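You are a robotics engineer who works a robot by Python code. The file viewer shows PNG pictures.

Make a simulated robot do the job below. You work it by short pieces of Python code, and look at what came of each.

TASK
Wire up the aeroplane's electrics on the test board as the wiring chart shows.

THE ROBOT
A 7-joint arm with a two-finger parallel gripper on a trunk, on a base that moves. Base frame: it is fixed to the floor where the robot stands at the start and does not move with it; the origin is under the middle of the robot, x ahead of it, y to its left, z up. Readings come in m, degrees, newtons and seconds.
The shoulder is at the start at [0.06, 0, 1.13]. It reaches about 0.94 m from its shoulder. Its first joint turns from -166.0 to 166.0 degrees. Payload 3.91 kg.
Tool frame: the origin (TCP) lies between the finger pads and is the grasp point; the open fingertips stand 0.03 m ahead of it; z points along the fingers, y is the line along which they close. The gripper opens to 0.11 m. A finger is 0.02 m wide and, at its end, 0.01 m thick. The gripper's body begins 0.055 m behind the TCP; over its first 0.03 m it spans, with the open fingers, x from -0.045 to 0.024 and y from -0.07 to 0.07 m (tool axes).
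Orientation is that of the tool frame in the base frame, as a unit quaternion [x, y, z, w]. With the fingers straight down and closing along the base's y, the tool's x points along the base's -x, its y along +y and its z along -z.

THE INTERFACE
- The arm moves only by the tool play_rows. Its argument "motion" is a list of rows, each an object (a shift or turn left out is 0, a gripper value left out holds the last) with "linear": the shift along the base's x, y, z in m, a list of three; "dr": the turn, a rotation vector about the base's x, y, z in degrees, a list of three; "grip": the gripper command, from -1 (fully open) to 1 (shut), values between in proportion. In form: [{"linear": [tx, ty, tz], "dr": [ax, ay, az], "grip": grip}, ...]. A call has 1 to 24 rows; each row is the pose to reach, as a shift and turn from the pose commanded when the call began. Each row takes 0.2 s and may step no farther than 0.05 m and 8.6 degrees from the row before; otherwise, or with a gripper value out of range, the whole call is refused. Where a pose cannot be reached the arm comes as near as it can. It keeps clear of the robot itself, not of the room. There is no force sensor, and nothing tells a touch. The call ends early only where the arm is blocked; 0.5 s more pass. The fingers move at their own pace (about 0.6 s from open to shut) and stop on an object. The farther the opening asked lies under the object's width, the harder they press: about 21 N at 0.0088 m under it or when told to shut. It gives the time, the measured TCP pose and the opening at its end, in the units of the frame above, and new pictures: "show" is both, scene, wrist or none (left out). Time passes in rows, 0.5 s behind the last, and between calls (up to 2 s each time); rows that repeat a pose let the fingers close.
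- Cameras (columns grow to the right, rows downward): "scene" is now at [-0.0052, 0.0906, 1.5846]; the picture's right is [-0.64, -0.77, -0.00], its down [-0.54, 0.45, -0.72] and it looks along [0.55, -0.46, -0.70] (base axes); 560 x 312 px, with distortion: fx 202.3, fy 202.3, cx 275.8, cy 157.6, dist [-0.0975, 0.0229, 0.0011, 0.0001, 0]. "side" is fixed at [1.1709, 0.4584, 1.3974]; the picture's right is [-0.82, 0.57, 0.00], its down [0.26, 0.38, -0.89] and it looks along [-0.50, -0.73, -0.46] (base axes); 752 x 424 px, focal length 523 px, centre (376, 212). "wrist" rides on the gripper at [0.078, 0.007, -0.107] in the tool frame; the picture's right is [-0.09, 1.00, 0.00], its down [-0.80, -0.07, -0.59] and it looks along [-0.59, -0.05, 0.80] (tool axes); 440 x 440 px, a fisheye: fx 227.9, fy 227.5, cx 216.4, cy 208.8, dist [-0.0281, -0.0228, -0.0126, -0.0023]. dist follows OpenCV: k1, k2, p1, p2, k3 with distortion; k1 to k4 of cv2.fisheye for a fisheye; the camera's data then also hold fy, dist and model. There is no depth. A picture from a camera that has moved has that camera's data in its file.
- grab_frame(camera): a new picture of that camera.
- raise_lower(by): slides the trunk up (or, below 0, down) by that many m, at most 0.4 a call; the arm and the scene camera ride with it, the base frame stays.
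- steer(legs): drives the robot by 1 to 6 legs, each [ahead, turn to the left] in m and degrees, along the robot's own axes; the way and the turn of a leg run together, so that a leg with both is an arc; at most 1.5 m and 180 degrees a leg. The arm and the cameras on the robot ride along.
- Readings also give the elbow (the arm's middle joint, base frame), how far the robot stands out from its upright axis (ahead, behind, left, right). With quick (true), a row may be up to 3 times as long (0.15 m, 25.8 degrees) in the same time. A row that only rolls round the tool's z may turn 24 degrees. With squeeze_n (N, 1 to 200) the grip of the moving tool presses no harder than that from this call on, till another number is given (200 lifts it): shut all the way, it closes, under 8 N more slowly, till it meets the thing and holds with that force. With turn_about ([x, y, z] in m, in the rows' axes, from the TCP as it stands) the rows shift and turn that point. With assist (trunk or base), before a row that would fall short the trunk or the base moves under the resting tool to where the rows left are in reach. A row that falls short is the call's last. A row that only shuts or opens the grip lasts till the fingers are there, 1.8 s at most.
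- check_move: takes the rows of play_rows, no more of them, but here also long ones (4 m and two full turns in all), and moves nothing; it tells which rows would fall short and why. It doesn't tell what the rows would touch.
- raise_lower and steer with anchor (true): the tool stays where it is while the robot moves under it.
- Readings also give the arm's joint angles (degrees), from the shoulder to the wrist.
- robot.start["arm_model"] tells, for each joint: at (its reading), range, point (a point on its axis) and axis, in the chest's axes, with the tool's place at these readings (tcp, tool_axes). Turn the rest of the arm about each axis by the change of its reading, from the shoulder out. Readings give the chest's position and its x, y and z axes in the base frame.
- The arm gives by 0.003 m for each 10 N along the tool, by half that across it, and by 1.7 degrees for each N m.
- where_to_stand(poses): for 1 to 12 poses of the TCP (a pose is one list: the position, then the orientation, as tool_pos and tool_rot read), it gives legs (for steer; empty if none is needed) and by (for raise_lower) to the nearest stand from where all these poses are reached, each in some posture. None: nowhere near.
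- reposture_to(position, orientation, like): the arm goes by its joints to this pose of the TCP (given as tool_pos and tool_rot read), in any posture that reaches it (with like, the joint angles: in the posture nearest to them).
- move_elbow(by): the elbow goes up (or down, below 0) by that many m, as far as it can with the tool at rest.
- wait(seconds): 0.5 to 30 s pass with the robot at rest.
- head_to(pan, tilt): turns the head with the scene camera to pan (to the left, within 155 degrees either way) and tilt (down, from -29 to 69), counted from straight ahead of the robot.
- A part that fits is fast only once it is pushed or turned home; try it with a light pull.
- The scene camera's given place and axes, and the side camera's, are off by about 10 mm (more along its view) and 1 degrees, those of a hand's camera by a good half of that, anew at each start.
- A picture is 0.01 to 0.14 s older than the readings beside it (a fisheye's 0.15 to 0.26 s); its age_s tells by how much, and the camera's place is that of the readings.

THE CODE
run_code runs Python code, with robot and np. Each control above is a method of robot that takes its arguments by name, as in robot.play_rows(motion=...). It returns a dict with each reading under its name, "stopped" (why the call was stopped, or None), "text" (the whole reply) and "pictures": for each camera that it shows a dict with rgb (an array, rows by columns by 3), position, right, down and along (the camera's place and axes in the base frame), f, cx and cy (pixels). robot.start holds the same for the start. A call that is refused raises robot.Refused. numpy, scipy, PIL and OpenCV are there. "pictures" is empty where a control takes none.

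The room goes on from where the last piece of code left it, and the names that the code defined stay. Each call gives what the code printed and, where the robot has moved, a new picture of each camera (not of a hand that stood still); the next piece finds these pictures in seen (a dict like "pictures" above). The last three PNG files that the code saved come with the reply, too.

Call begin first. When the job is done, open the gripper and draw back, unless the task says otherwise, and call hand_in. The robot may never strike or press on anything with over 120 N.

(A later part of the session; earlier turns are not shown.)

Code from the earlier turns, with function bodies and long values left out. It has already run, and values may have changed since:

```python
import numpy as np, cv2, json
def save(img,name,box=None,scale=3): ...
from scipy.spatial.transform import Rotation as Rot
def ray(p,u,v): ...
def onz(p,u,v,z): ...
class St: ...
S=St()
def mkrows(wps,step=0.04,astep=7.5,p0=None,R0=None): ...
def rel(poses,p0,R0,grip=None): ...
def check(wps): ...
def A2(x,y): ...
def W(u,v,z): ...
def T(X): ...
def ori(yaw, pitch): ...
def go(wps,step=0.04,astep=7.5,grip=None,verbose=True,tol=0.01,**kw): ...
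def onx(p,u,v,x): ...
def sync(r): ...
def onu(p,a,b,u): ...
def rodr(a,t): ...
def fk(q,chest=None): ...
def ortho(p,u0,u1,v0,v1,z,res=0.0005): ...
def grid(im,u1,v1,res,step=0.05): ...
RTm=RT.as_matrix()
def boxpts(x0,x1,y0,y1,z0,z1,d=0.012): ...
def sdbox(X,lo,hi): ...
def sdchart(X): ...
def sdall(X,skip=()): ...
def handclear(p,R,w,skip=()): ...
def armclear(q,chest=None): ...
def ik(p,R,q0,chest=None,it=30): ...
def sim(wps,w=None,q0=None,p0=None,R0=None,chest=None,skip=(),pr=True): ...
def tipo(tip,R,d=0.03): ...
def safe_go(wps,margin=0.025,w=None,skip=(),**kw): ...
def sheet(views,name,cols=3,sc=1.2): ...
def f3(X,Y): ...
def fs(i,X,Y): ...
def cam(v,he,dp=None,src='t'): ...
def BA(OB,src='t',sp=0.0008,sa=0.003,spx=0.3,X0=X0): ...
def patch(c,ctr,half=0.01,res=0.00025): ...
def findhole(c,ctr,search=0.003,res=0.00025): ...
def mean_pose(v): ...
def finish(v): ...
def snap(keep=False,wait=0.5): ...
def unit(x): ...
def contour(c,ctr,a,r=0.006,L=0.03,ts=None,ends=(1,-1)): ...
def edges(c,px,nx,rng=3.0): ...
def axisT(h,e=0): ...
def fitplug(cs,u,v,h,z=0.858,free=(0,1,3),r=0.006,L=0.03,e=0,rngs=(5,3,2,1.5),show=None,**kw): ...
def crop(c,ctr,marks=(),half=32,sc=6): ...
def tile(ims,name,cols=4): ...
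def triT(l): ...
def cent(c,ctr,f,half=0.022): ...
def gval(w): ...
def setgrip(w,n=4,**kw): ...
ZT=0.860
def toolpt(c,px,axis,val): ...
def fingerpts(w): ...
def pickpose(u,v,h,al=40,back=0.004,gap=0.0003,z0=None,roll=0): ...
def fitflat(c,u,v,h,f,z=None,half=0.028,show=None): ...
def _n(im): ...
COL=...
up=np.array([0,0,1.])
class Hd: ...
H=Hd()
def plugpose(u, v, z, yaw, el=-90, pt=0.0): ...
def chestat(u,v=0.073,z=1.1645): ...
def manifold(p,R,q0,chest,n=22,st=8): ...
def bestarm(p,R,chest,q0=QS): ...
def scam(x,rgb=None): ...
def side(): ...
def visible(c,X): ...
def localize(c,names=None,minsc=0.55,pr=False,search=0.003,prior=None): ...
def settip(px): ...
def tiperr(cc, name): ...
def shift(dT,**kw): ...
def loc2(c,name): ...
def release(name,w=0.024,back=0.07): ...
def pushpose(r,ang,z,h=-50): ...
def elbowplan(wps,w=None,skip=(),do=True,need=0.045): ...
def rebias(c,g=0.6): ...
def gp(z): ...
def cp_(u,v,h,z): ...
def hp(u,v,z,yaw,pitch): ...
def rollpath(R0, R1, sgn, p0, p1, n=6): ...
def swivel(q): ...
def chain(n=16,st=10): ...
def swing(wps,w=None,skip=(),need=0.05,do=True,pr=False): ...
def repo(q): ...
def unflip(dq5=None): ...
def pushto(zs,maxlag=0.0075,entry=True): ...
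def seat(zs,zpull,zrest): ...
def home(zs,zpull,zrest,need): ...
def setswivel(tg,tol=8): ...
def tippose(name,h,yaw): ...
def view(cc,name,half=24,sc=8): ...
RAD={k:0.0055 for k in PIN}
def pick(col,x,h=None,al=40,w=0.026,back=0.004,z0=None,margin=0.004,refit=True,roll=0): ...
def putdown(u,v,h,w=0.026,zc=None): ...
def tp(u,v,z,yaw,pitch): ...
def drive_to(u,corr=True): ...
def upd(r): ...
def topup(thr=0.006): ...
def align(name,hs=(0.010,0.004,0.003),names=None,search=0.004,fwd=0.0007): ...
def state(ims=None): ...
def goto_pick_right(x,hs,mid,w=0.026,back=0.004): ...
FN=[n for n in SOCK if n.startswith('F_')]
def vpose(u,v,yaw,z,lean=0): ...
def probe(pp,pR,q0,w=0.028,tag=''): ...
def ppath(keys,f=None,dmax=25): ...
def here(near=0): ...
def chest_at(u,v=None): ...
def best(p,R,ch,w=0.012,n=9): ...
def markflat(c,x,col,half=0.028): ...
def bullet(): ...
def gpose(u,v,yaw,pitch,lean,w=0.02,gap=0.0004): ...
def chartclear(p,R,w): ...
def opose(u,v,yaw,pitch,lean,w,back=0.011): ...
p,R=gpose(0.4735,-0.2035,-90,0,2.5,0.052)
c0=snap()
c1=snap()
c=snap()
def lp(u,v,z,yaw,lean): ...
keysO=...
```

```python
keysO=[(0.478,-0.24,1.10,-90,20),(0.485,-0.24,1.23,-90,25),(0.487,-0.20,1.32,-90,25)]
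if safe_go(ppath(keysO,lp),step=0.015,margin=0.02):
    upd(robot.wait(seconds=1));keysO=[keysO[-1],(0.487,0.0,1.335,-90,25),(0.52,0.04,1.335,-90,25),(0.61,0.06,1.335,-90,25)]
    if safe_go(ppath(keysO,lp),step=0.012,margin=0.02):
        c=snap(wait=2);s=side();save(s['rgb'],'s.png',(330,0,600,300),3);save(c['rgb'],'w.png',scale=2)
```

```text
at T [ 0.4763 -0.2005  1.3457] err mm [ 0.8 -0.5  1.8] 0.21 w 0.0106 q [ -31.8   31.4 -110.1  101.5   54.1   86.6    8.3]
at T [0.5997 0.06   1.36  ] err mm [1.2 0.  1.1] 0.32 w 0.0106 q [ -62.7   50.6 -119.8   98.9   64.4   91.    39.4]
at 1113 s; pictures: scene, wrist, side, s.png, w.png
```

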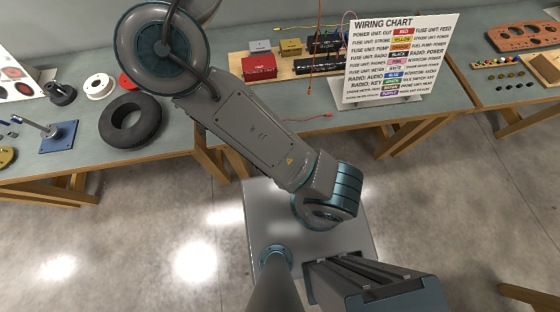

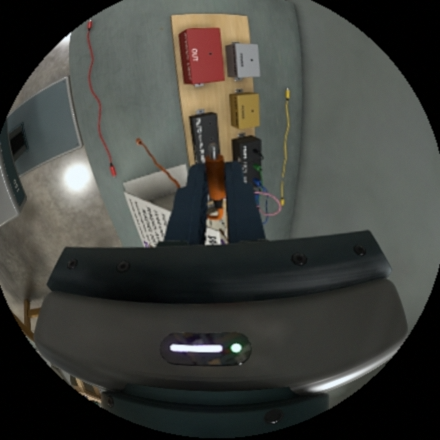

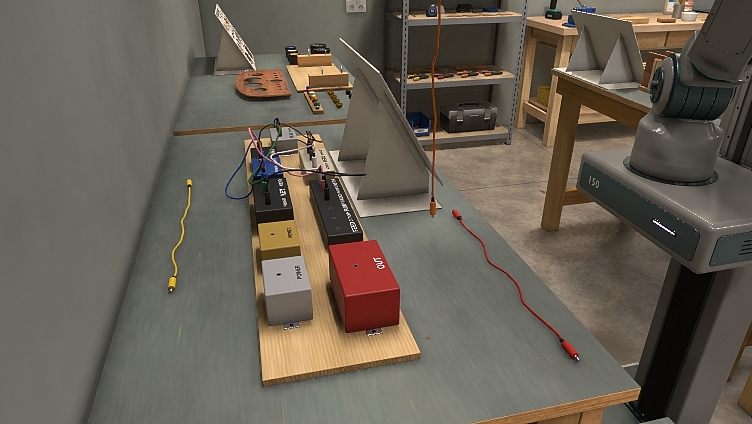

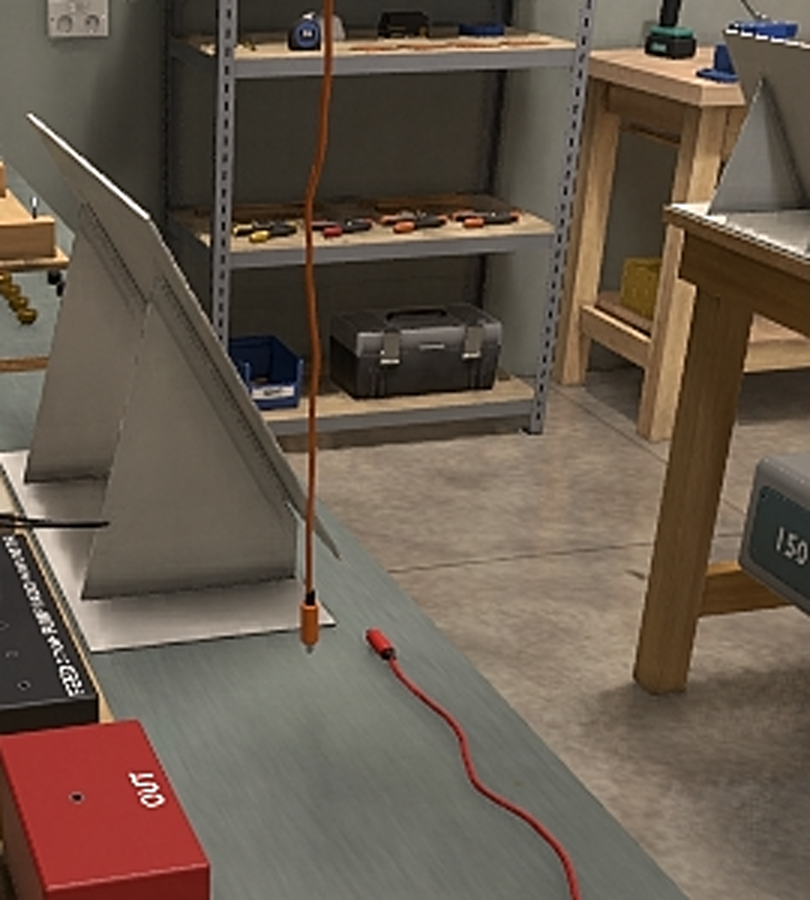

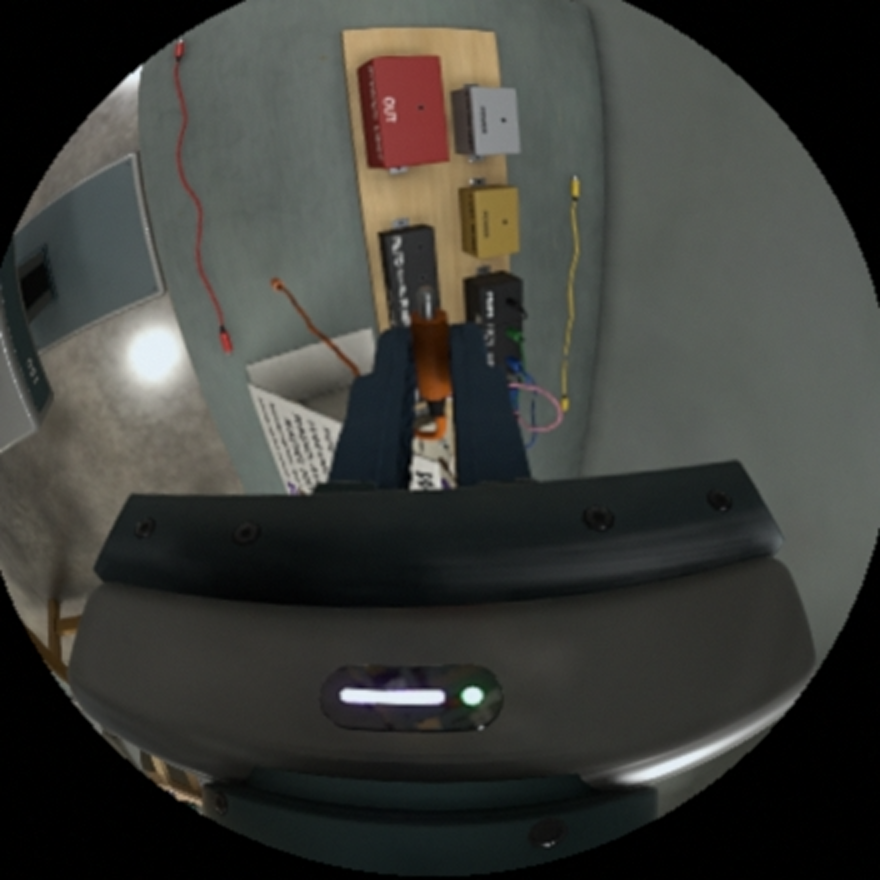

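```python
X,er=triT([ray(s,330+310/3,653/3),ray(c,274/2,282/2)]);print(X,er)
zt=1.335-(X[2]-ZT)-0.002;du=0.615-X[0];dv=-0.085-X[1]
keysO=[(0.61,0.06,1.335,-90,25),(0.61+du,0.06+dv,1.31,-90,25),(0.61+du,0.06+dv,zt,-90,25),(0.615,0.06+dv+0.07,zt-0.025,-90,22),(0.615,0.18,1.16,-90,15),(0.615,0.28,1.04,-90,8),(0.615,0.345,0.93,-90,2),(0.615,0.355,0.885,-90,1)]
sim(ppath(keysO,lp))
if safe_go(ppath(keysO,lp),step=0.018,margin=0.012):
    topup(0.003);c=snap();rebias(c,0.6);p,R=gpose(0.615,0.355,-90,0,1,0.02,gap=0.0012)
    go([(p,R)],step=0.007,verbose=False);setgrip(0.026,4);go([(p+0.05*up,R)],step=0.015,verbose=False);c=snap()
    sh=[];x,sc=fitflat(c,0.615,0.355,90,COL['orange'],z=ZT+RAD['orange'],show=sh);print(x,sc);tile(sh,'a.png')
```

```text
[ 0.5879 -0.0223  0.9044] [0.0016, 0.0016]
sim: ikerr 0.0 q [-75.  87. -80.  94.  88.  79.  71.] {'finger': (0.0212, 'table'), 'body': (0.0966, 'lefttable'), 'cam': (0.1092, 'lefttable'), 'wrist': (0.1213, 'lefttable'), 'arm': (0.1764, 'lefttable')}
at T [0.6137 0.3545 0.912 ] err mm [-0.5 -0.5  0.5] 0.29 w 0.0106 q [-74.9  87.6 -80.1  94.4  89.   79.1  71.1]
[ 0.6142  0.3567 90.    ] 0.74
at 1129 s; pictures: scene, wrist, side, a.png
```

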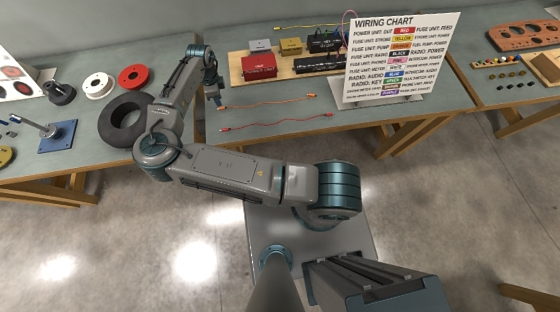

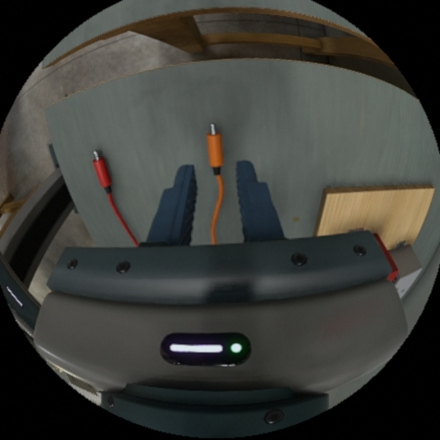

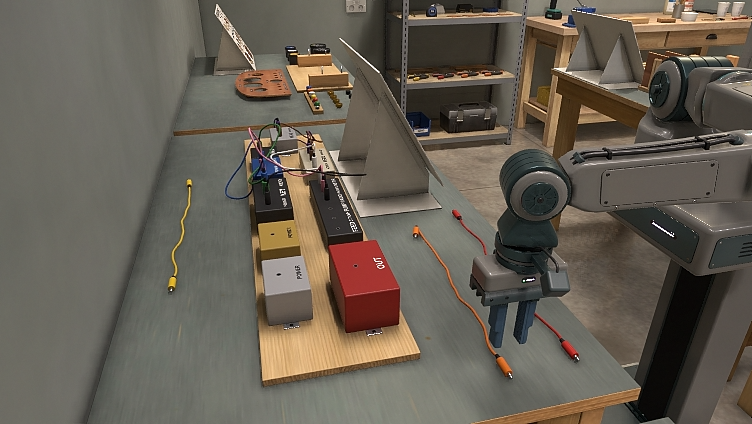

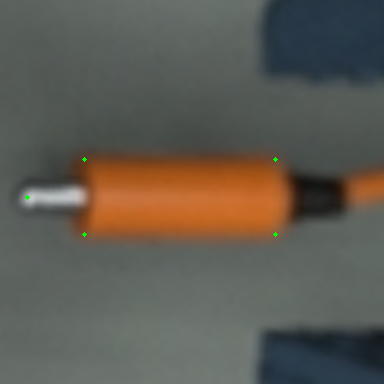

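```python
H.al=40;H.a=np.array([np.sin(np.radians(40)),0,np.cos(np.radians(40))]);H.tip=np.array([0.0125,0.0005,0.0485]);H.c=H.tip-0.022*H.a
go([(S.cp+W(0,-0.03,0.04),S.cR)],step=0.02,verbose=False);setswivel(35);topup(0.002)
r=upd(robot.steer(legs=[[0.122,0]],anchor=True));print(r['stopped'],T(np.array(r['chest position'])),T(S.p-S.cp),S.q)
pp,pR=pickpose(*x);sim([(pp+0.07*up,pR),(pp,pR)])
if safe_go([(pp+0.07*up,pR)],step=0.025):
    print(pick('orange',x))
```

```text
swivel 36 [-60.9  51.7 -48.4  97.9  47.2  52.2  83.4]
trunk topped up 0.004 None [-0.1  0.4 -0.5]
None [0.1988 0.0716 1.1649] [-0.0019 -0.0003  0.0004] [-74.4  41.5 -48.8 119.7  48.8  40.7  83.7]
sim: ikerr 0.0 q [-33.  54. -17. 126. 109.  63.   7.] {'finger': (0.0003, 'table'), 'body': (0.0281, 'table'), 'cam': (0.127, 'power'), 'wrist': (0.0626, 'table'), 'arm': (0.0829, 'power')}
at T [0.6111 0.3362 0.956 ] err mm [-3.2  0.  -1.2] 0.16 w 0.0259 q [-34.8  43.  -20.5 130.2 102.2  60.8  15. ]
fit [ 0.615  0.358 90.   ] 0.72
at pick: off [-0.8  0.7  0.7]
width 0.0109
in hand [-0.004  -0.0003  0.0296] heading off -1.5 0.73
tip px [[214.6241 153.1779]] (crop: col=171+x/5, row=120+y/5)
True
at 1147 s; pictures: scene, wrist, side, a.png
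```

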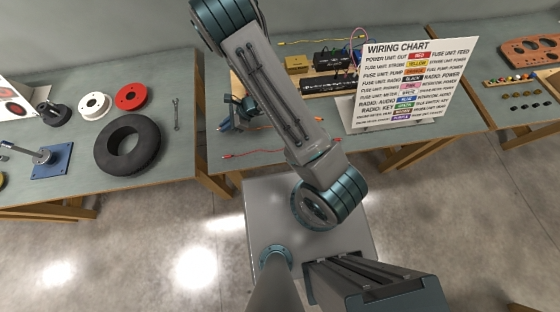

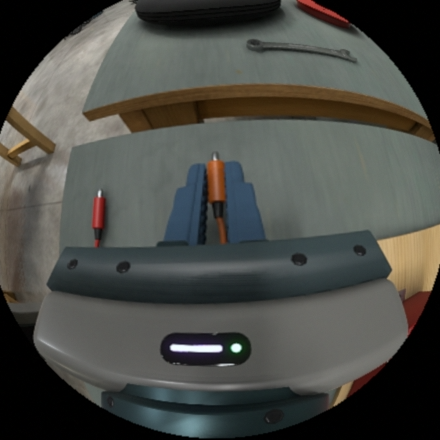

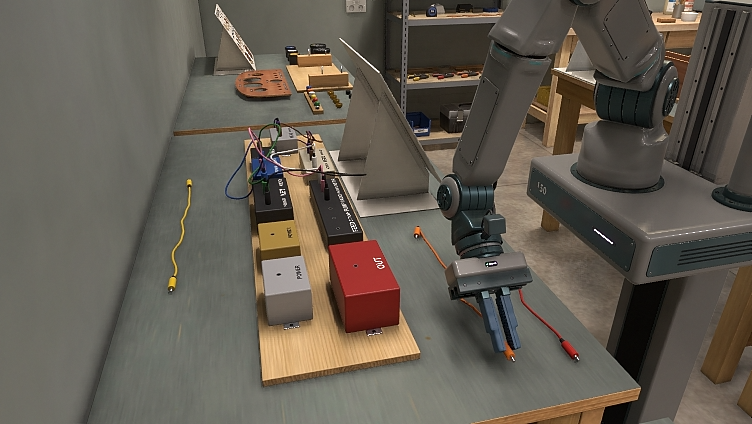

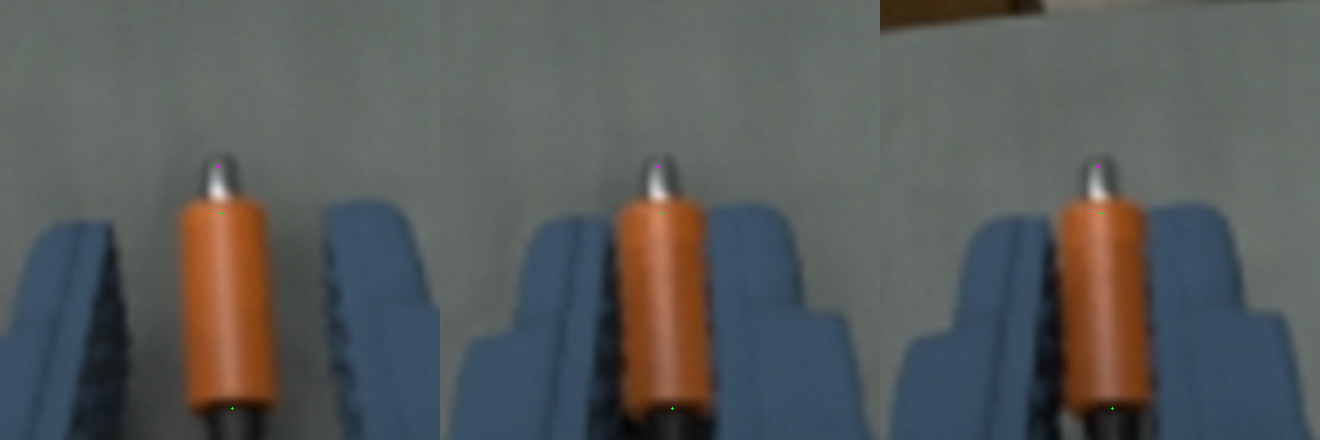

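```python
settip((214.7,150.6));H.c=H.tip-0.022*H.a
keys=[here(-90),(0.615,0.32,0.96,-90,-45),(0.635,0.24,1.06,-95,-10),(0.65,0.17,1.17,-110,15),(0.66,0.17,1.29,-120,30)]
sim(ppath(keys))
if safe_go(ppath(keys),step=0.025,astep=6):
    c=snap(wait=1.5);s=side();save(s['rgb'],'s.png',(380,150,500,290),5);save(c['rgb'],'w.png',(170,20,270,120),6)
for yw in(-90,-100,-110): print(yw,handclear(*tippose('F_PUMP',-0.011,yw),0.024,()),handclear(*tippose('U_POW',-0.011,yw),0.024,()))
```

```text
tip [0.0111 0.0005 0.0476] along 0.02357991575199499
sim: ikerr 0.0001 q [-68.  31. -68.  82.   2. 101. 119.] {'finger': (0.0466, 'table'), 'body': (0.0706, 'power'), 'cam': (0.1529, 'power'), 'wrist': (0.096, 'power'), 'arm': (0.1145, 'power')}
at T [0.6693 0.1866 1.3162] err mm [0.7 0.8 1.1] 0.4 w 0.0109 q [-68.2  31.7 -69.9  81.7   3.4 101.9 118.1]
-90 {'finger': (0.003, 'fuse'), 'body': (0.0498, 'pump'), 'cam': (0.0348, 'power'), 'wrist': (0.0832, 'fuse')} {'finger': (0.0029, 'pump'), 'body': (0.0566, 'strobe'), 'cam': (0.0299, 'strobe'), 'wrist': (0.0731, 'strobe')}
-100 {'finger': (0.003, 'fuse'), 'body': (0.0453, 'pump'), 'cam': (0.0336, 'pump'), 'wrist': (0.0832, 'fuse')} {'finger': (0.0029, 'pump'), 'body': (0.0528, 'strobe'), 'cam': (0.0299, 'strobe'), 'wrist': (0.0731, 'strobe')}
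-110 {'finger': (0.003, 'fuse'), 'body': (0.0449, 'pump'), 'cam': (0.0247, 'pump'), 'wrist': (0.0767, 'pump')} {'finger': (0.0029, 'pump'), 'body': (0.0508, 'strobe'), 'cam': (0.0348, 'strobe'), 'wrist': (0.0738, 'strobe')}
at 1154 s; pictures: scene, wrist, side, s.png, w.png
```

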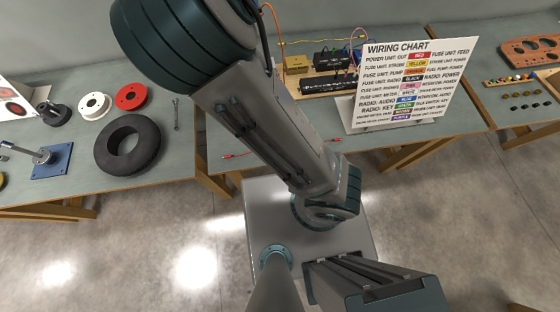

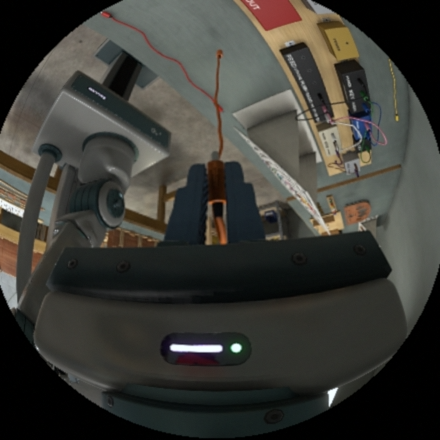

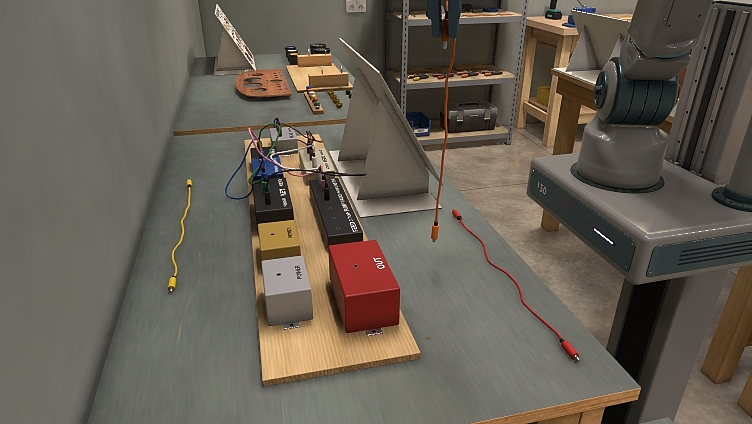

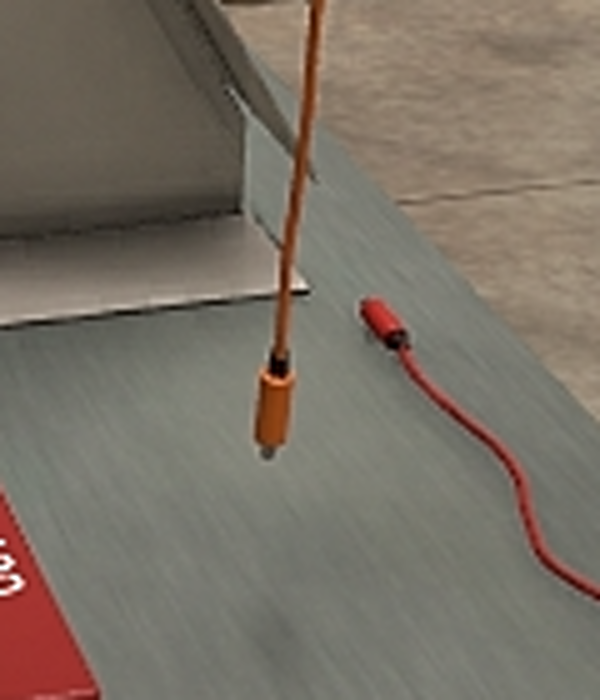

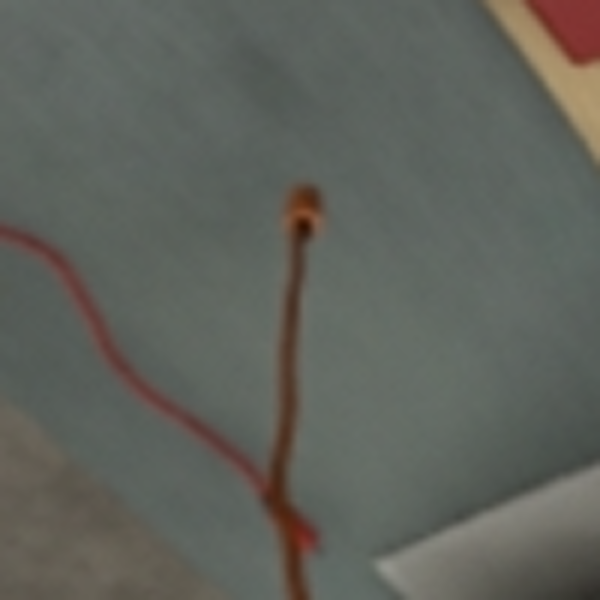

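```python
X,er=triT([ray(s,380+268/5,150+460/5),ray(c,170+304/6,20+186/6)]);print(X,er)
k0=here(-120);off=X-k0[:3]
tgt=np.array([0.59,0.19,ZT-0.002])-off
keys=[k0,(tgt[0],tgt[1],k0[2]-0.02,-120,30)]
ok=safe_go(ppath(keys),step=0.012);upd(robot.wait(seconds=1.0))
yw=-97
keys=[keys[-1],(*tgt,-120,30),(tgt[0]+0.02,tgt[1]-0.05,tgt[2]-0.025,-130,30),(tgt[0]+0.045,tgt[1]-0.12,tgt[2]-0.075,-135,32),(0.715,0.06,1.09,-135,35),(0.76,-0.02,1.04,-115,38),(0.782,-0.09,1.0,-100,40)]
wA=ppath(keys)+[tippose('F_PUMP',0.04,yw),tippose('F_PUMP',0.025,yw)]
sim(wA)
if ok and safe_go(wA,step=0.016,margin=0.02):
    c=snap();s=side();save(s['rgb'],'s.png',(260,100,530,340),3);save(c['rgb'],'w.png',scale=2)
```

```text
[0.625  0.0814 0.9118] [0.0018, 0.0018]
at T [0.6344 0.2933 1.2947] err mm [ 0.8 -1.1 -0.4] 0.33 w 0.0109 q [-76.4  35.7 -67.2  78.9   9.8 106.2 129.2]
sim: ikerr 0.0 q [-31.  62. -52.  96.   7.  39.  90.] {'finger': (0.0327, 'plug F_RADIO'), 'body': (0.0802, 'chart'), 'cam': (0.0575, 'power'), 'wrist': (0.1188, 'pump'), 'arm': (0.1377, 'power')}
at T [ 0.7825 -0.0883  0.9754] err mm [-1.5 -0.5 -0.2] 0.41 w 0.0109 q [-31.7  62.  -52.8  96.6   7.2  39.6  89.7]
at 1169 s; pictures: scene, wrist, side, s.png, w.png
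```

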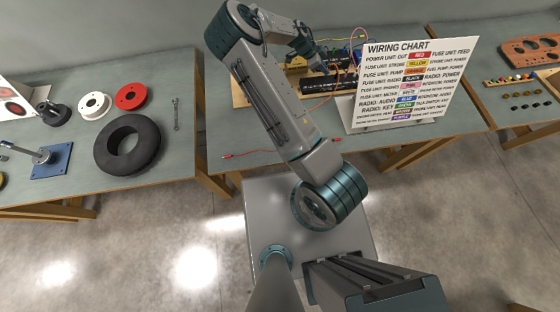

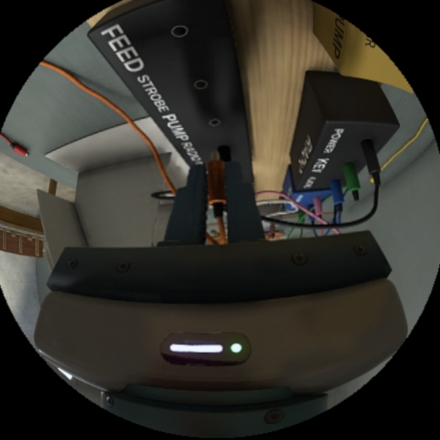

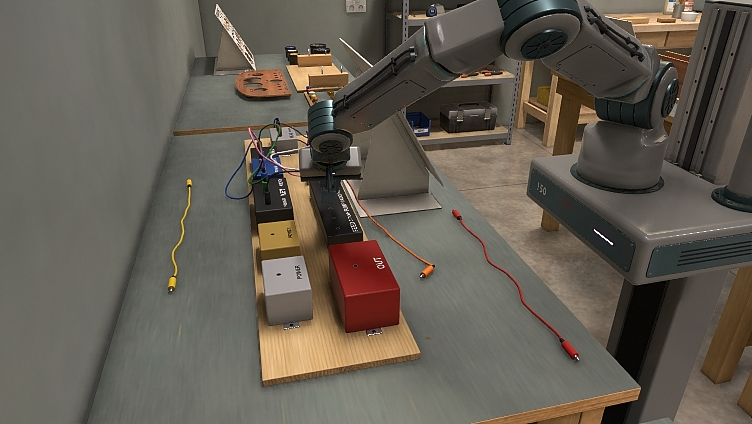

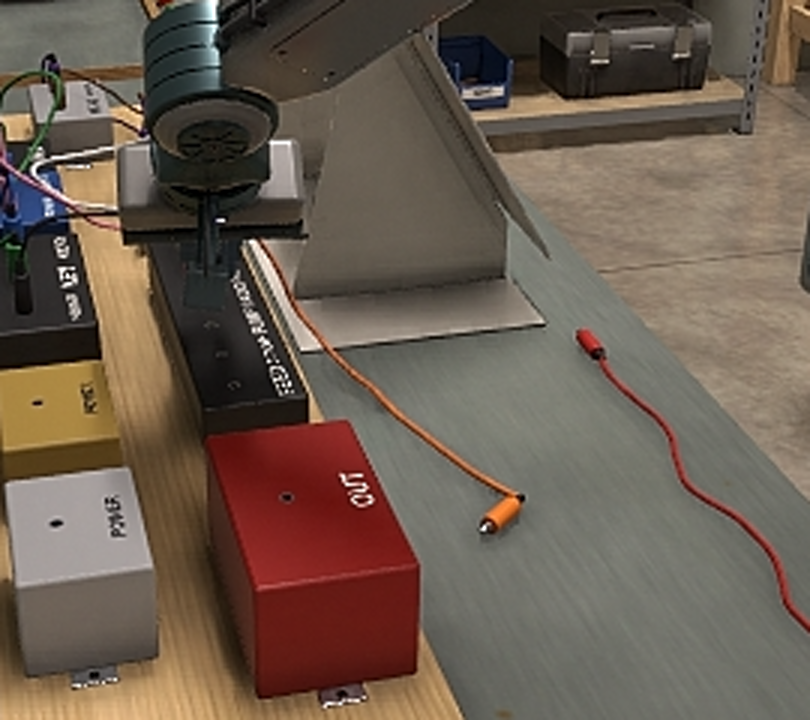

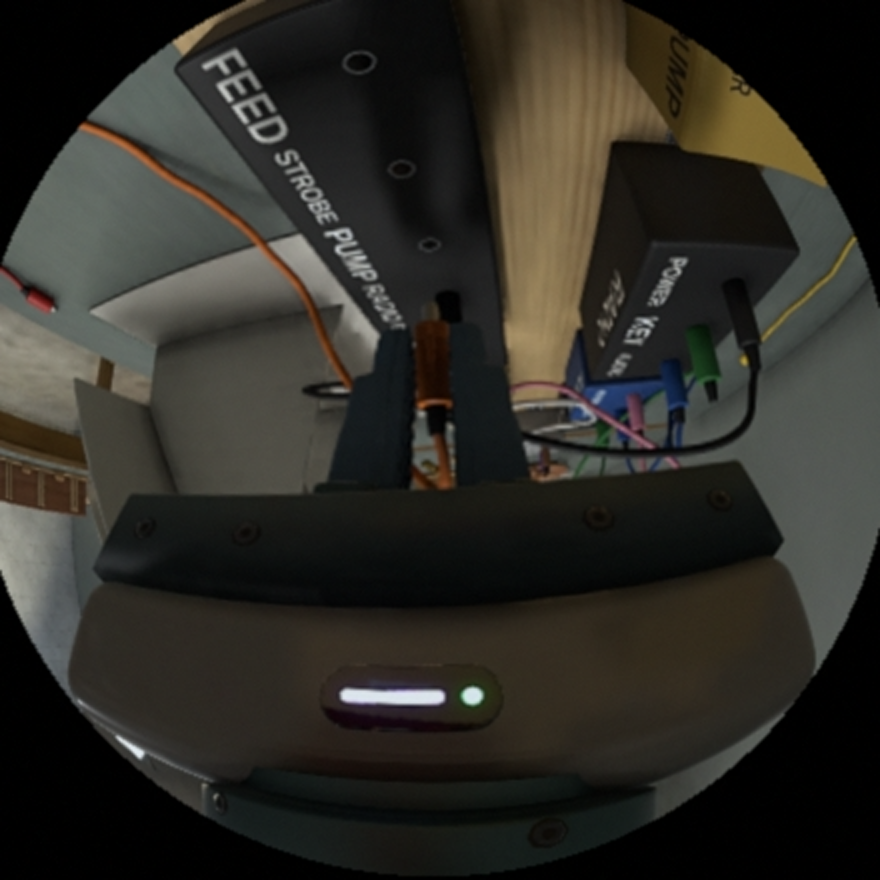

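```python
e=align('F_PUMP',names=FN,search=0.005)
```

```text
err mm [-0.81  1.42 25.81] ['F_FEED', 'F_STROBE', 'F_PUMP']
  err mm [0.22 0.27 9.8 ] ['F_FEED', 'F_STROBE', 'F_PUMP']
  err mm [ 0.16 -0.78  4.4 ] ['F_FEED', 'F_STROBE', 'F_PUMP']
loc [('F_FEED', 0.96), ('F_STROBE', 0.9), ('F_PUMP', 0.73)] d mm [ 0.4   0.15 -0.61] res px 0.14
  final err mm [0.41 1.   2.97] True axis [-0.0004 -0.0049 -1.    ]
at 1173 s; pictures: scene, wrist, side, a.png
```

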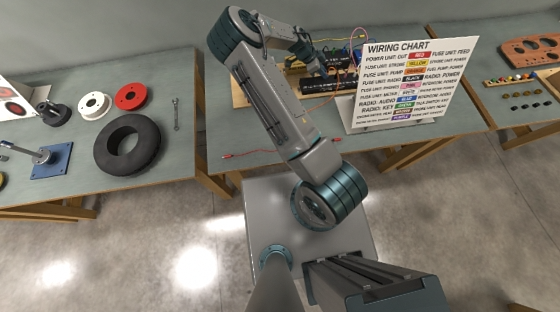

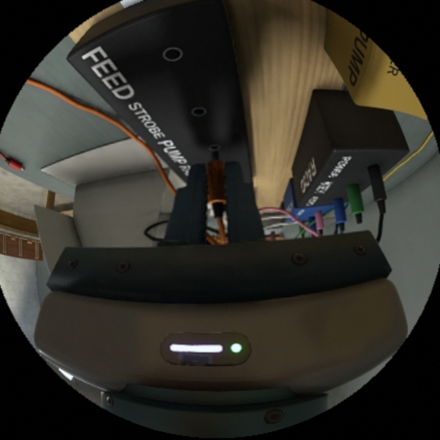

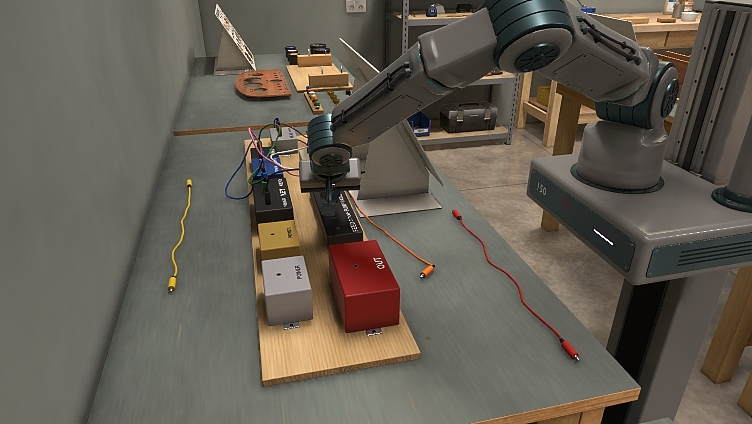

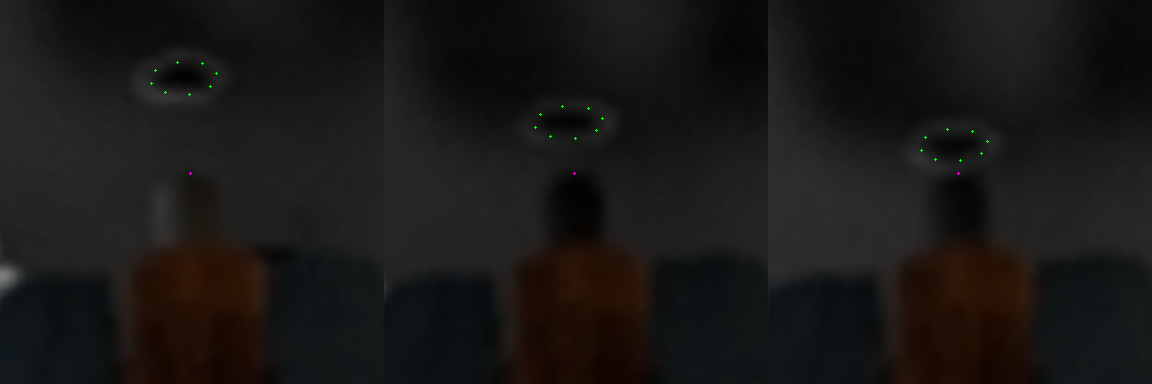

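```python
print(bullet())
```

```text
cmd [0.  0.  0.5] true [ 0.3 -0.6  0.2] lag -0.3 w 0.0109 n 2
  cmd [ 0.  0. -3.] true [-0.1 -0.6 -3.2] lag -0.2 w 0.0109 n 2
  cmd [ 0.   0.  -5.5] true [-0.1 -0.3 -4.2] lag 1.3 w 0.0109 n 2
  cmd [ 0.  0. -9.] true [-0.1 -0.4 -5.5] lag 3.5 w 0.0109 n 2
  cmd [  0.   0. -12.] true [-0.2 -0.5 -9.3] lag 2.7 w 0.0109 n 2
  cmd [  0.   0. -14.] true [ -0.2  -0.5 -10.9] lag 3.1 w 0.0109 n 2
  cmd [  0.    0.  -15.5] true [ -0.1  -0.5 -10.9] lag 4.6 w 0.0109 n 2
  cmd [  0.    0.  -16.5] true [ -0.2  -0.6 -10.8] lag 5.7 w 0.0109 n 2
  cmd [ 0.  0. -8.] true [ -0.1  -0.4 -10.8] lag -2.8 w 0.0109 n 2
  cmd [ 0.   0.  -9.8] true [ -0.2  -0.5 -10.8] lag -1.0 w 0.0109 n 2
  cmd [  0.    0.  -16.5] true [ -0.1  -0.5 -10.8] lag 5.7 w 0.0109 n 2
  cmd [  0.   0. -11.] true [ -0.1  -0.4 -11. ] lag 0.0 w 0.0109 n 2
True
at 1186 s; pictures: scene, wrist, side, b0.png, b1.png, b.png
```

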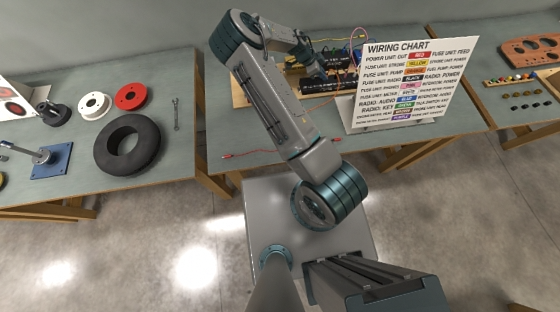

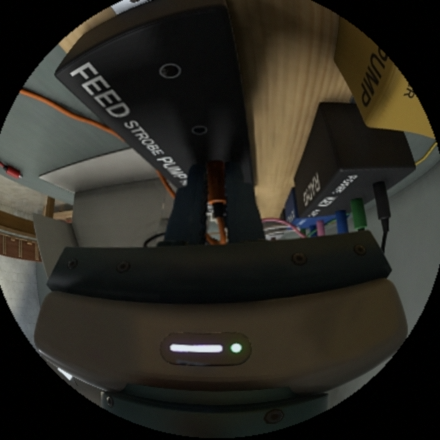

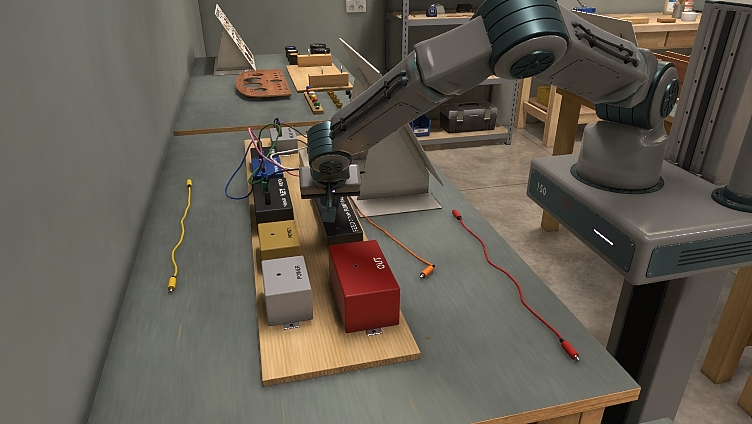

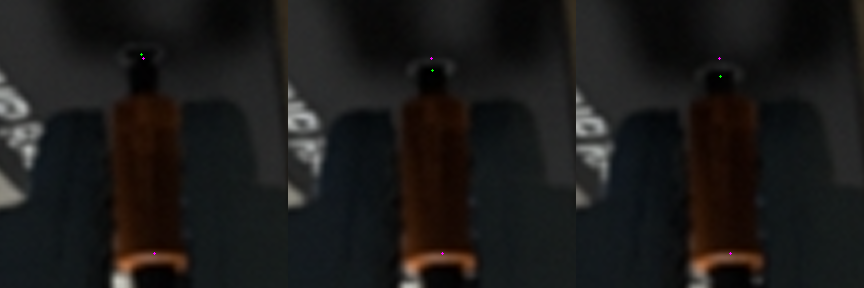

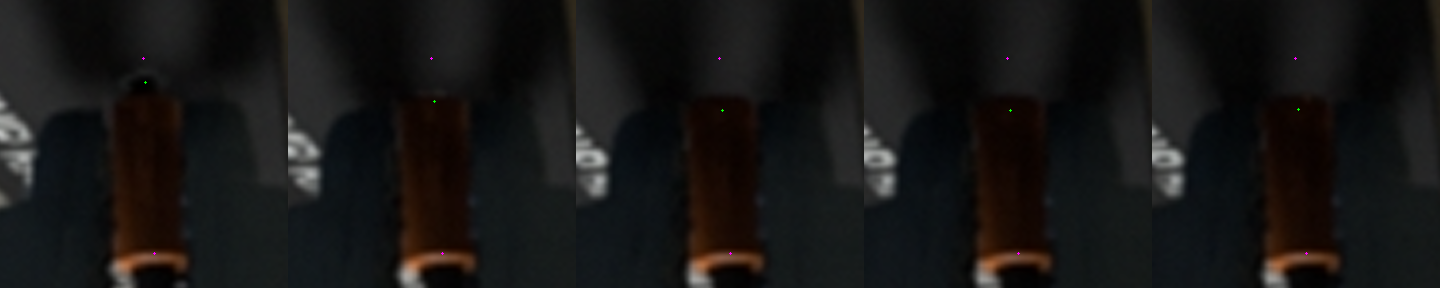

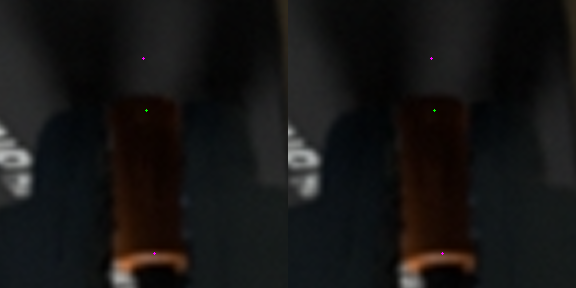

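```python
release('F_PUMP');c=snap();save(c['rgb'],'w.png',(110,50,350,260),3);topup(0.003)
wv=[(S.cp+W(0,0.03,0.05),S.cR),hp(0.72,0.06,1.06,-105,10),hp(0.64,0.09,1.0,-120,-20)]
sim(wv)
if safe_go(wv,step=0.03,margin=0.02):
    c=snap();s=side();X=T(onz(s,427,271.5,ZT+0.0055));print(X)
    sh=[];x,sc=fitflat(c,X[0],X[1],45,COL['orange'],z=ZT+RAD['orange'],show=sh);print(x,sc);tile(sh,'a.png')
    for h in(x[2],x[2]+8,x[2]+15):
        pp,pR=pickpose(x[0],x[1],h);print(h,end=' ');sim([(pp+0.07*up,pR),(pp,pR)],w=0.026)
```

```text
sim: ikerr 0.0001 q [-21.  20. -33. 135.  59.  35.  59.] {'finger': (0.0593, 'plug F_PUMP'), 'body': (0.1135, 'pump'), 'cam': (0.074, 'power'), 'wrist': (0.1158, 'chart'), 'arm': (0.1238, 'chart')}
at T [0.6358 0.0833 1.0319] err mm [ 0.  -0.3  1.9] 0.29 w 0.0239 q [-21.7  20.3 -33.9 134.6  58.   35.8  60.2]
[0.6416 0.1048 0.8655]
[ 0.6409  0.1021 39.    ] 0.7
39.0 sim: ikerr 0.0137 q [  5.  54. -13. 144. 131.  69.  -8.] {'finger': (0.0003, 'table'), 'body': (0.0281, 'table'), 'cam': (0.136, 'power'), 'wrist': (0.0626, 'table'), 'arm': (0.0864, 'chart')}
47.0 sim: ikerr 0.0001 q [  4.  54. -17. 141. 121.  69.  -6.] {'finger': (0.0003, 'table'), 'body': (0.0281, 'table'), 'cam': (0.1316, 'power'), 'wrist': (0.0558, 'chart'), 'arm': (0.0638, 'chart')}
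54.0 sim: ikerr 0.0002 q [  6.  54. -17. 138. 112.  67.  -5.] {'finger': (0.0003, 'table'), 'body': (0.0281, 'table'), 'cam': (0.1274, 'power'), 'wrist': (0.0374, 'chart'), 'arm': (0.0454, 'chart')}
at 1192 s; pictures: scene, wrist, side, w.png, a.png
```

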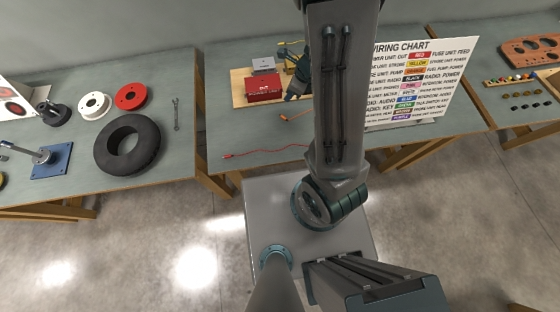

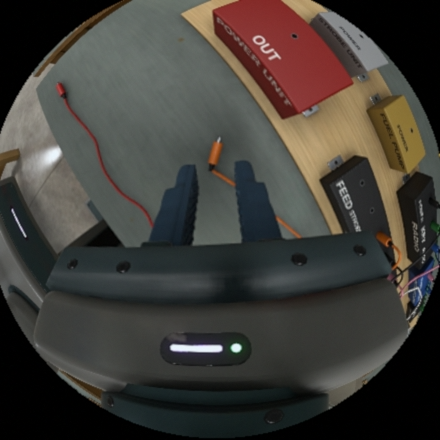

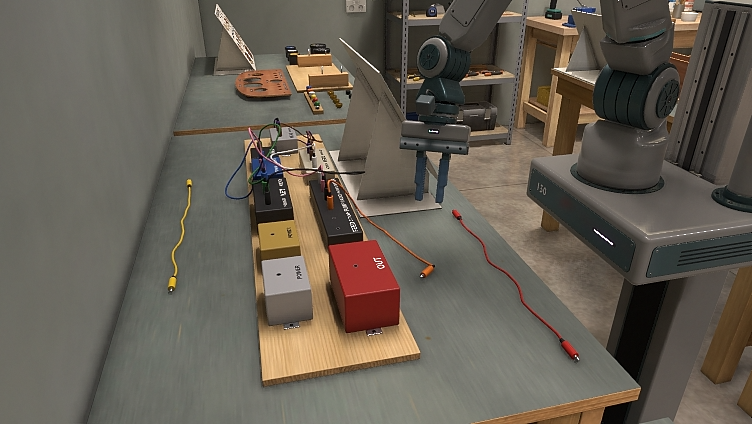

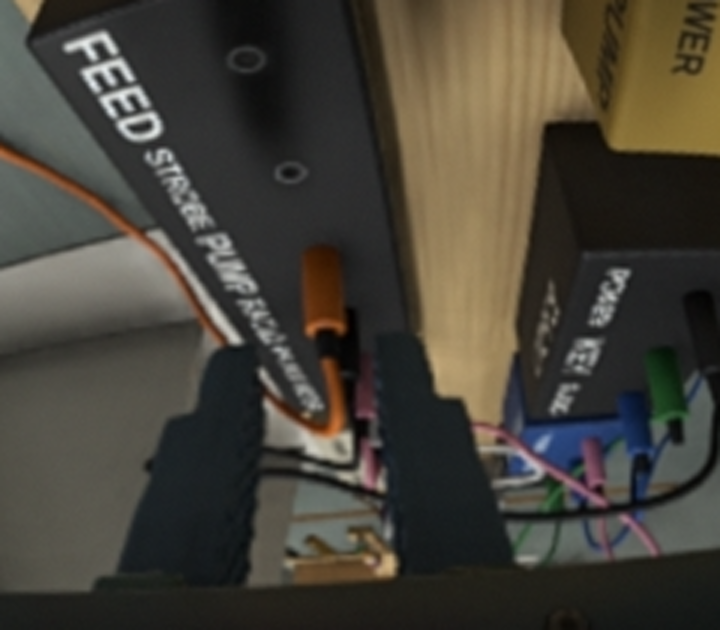

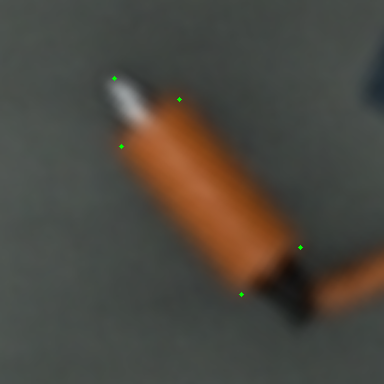

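```python
setgrip(0.026);pp,pR=pickpose(x[0],x[1],49)
if safe_go([(pp+0.06*up,pR)],step=0.02,margin=0.02):
    print(pick('orange',x,h=49,back=0.0045))
```

```text
at T [0.627  0.085  0.9454] err mm [-0.4 -1.5 -1.8] 0.26 w 0.0257 q [  2.   42.4 -20.9 144.  112.1  64.4   1.5]
fit [ 0.6416  0.1033 40.5   ] 0.71
at pick: off [1.3 2.2 0.7]
width 0.0109
in hand [-0.0041 -0.0004  0.03  ] heading off 0.0 0.75
tip px [[214.6307 152.9775]] (crop: col=171+x/5, row=120+y/5)
True
at 1203 s; pictures: scene, wrist, side, a.png
```

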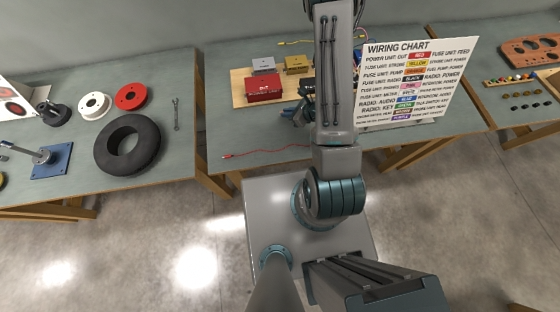

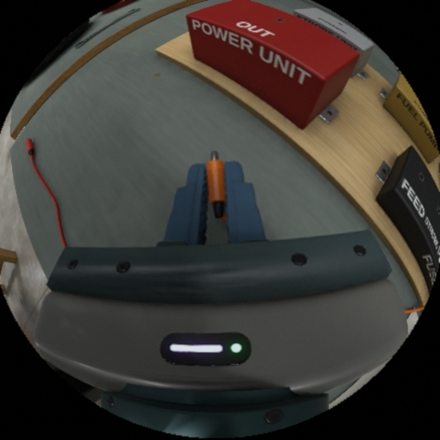

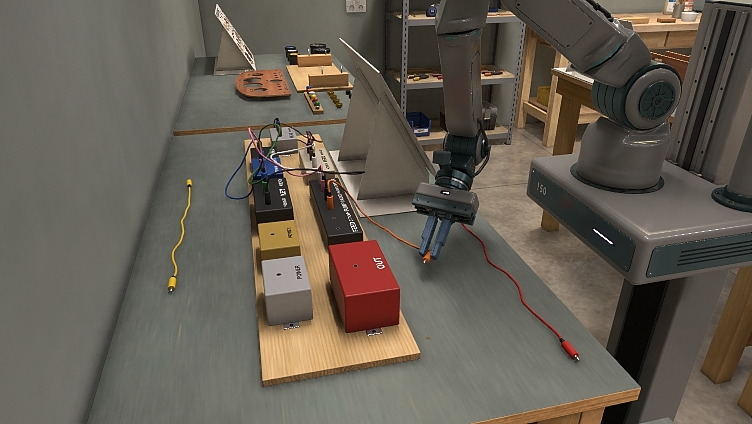

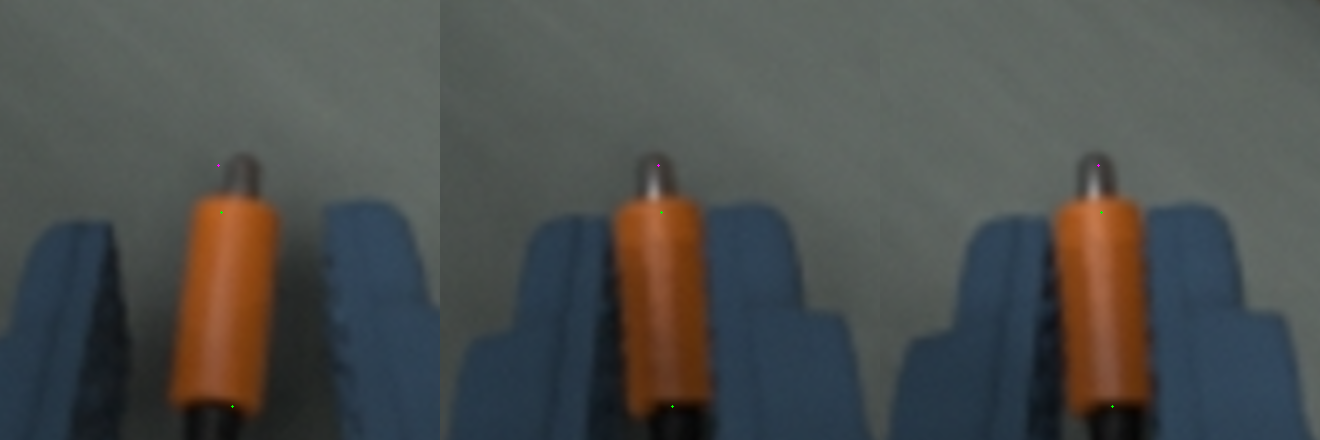

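```python
settip((214.3,150.2));H.c=H.tip-0.022*H.a;topup(0.003)
yw=-95
keys=[here(-131),(0.66,0.10,0.98,-120,-35),(0.73,0.04,1.10,-100,0),(0.83,-0.05,1.19,-90,30),(0.90,-0.17,1.20,-90,40),(0.92,-0.25,1.16,-88,40),(0.94,-0.21,1.11,-88,40),(0.94,-0.10,1.07,-90,40),(0.915,-0.01,1.02,-95,40)]
wA=ppath(keys)+[tippose('U_POW',0.04,yw),tippose('U_POW',0.025,yw)]
sim(wA);sim(wA+[tippose('U_POW',-0.012,yw)])
if safe_go(wA,step=0.025,astep=6,margin=0.018):
    c=snap();s=side();save(s['rgb'],'s.png',(200,80,420,300),4);save(c['rgb'],'w.png',scale=2)
```

```text
tip [0.0112 0.0002 0.0482] along 0.023774652818868532
sim: ikerr 0.0002 q [-27.  70. -47.  62.   4.  64.  97.] {'finger': (0.0394, 'pump'), 'body': (0.0851, 'table'), 'cam': (0.0664, 'strobe'), 'wrist': (0.0609, 'chart'), 'arm': (0.0689, 'chart')}
sim: ikerr 0.0002 q [-27.  74. -46.  61.   5.  62.  99.] {'finger': (0.0024, 'pump'), 'body': (0.0542, 'strobe'), 'cam': (0.0294, 'strobe'), 'wrist': (0.0609, 'chart'), 'arm': (0.0689, 'chart')}
at T [0.9088 0.0212 0.9924] err mm [0.3 1.1 1.1] 0.22 w 0.0108 q [-27.6  70.6 -47.5  61.2   5.6  64.8  96.9]
at 1213 s; pictures: scene, wrist, side, s.png, w.png
```

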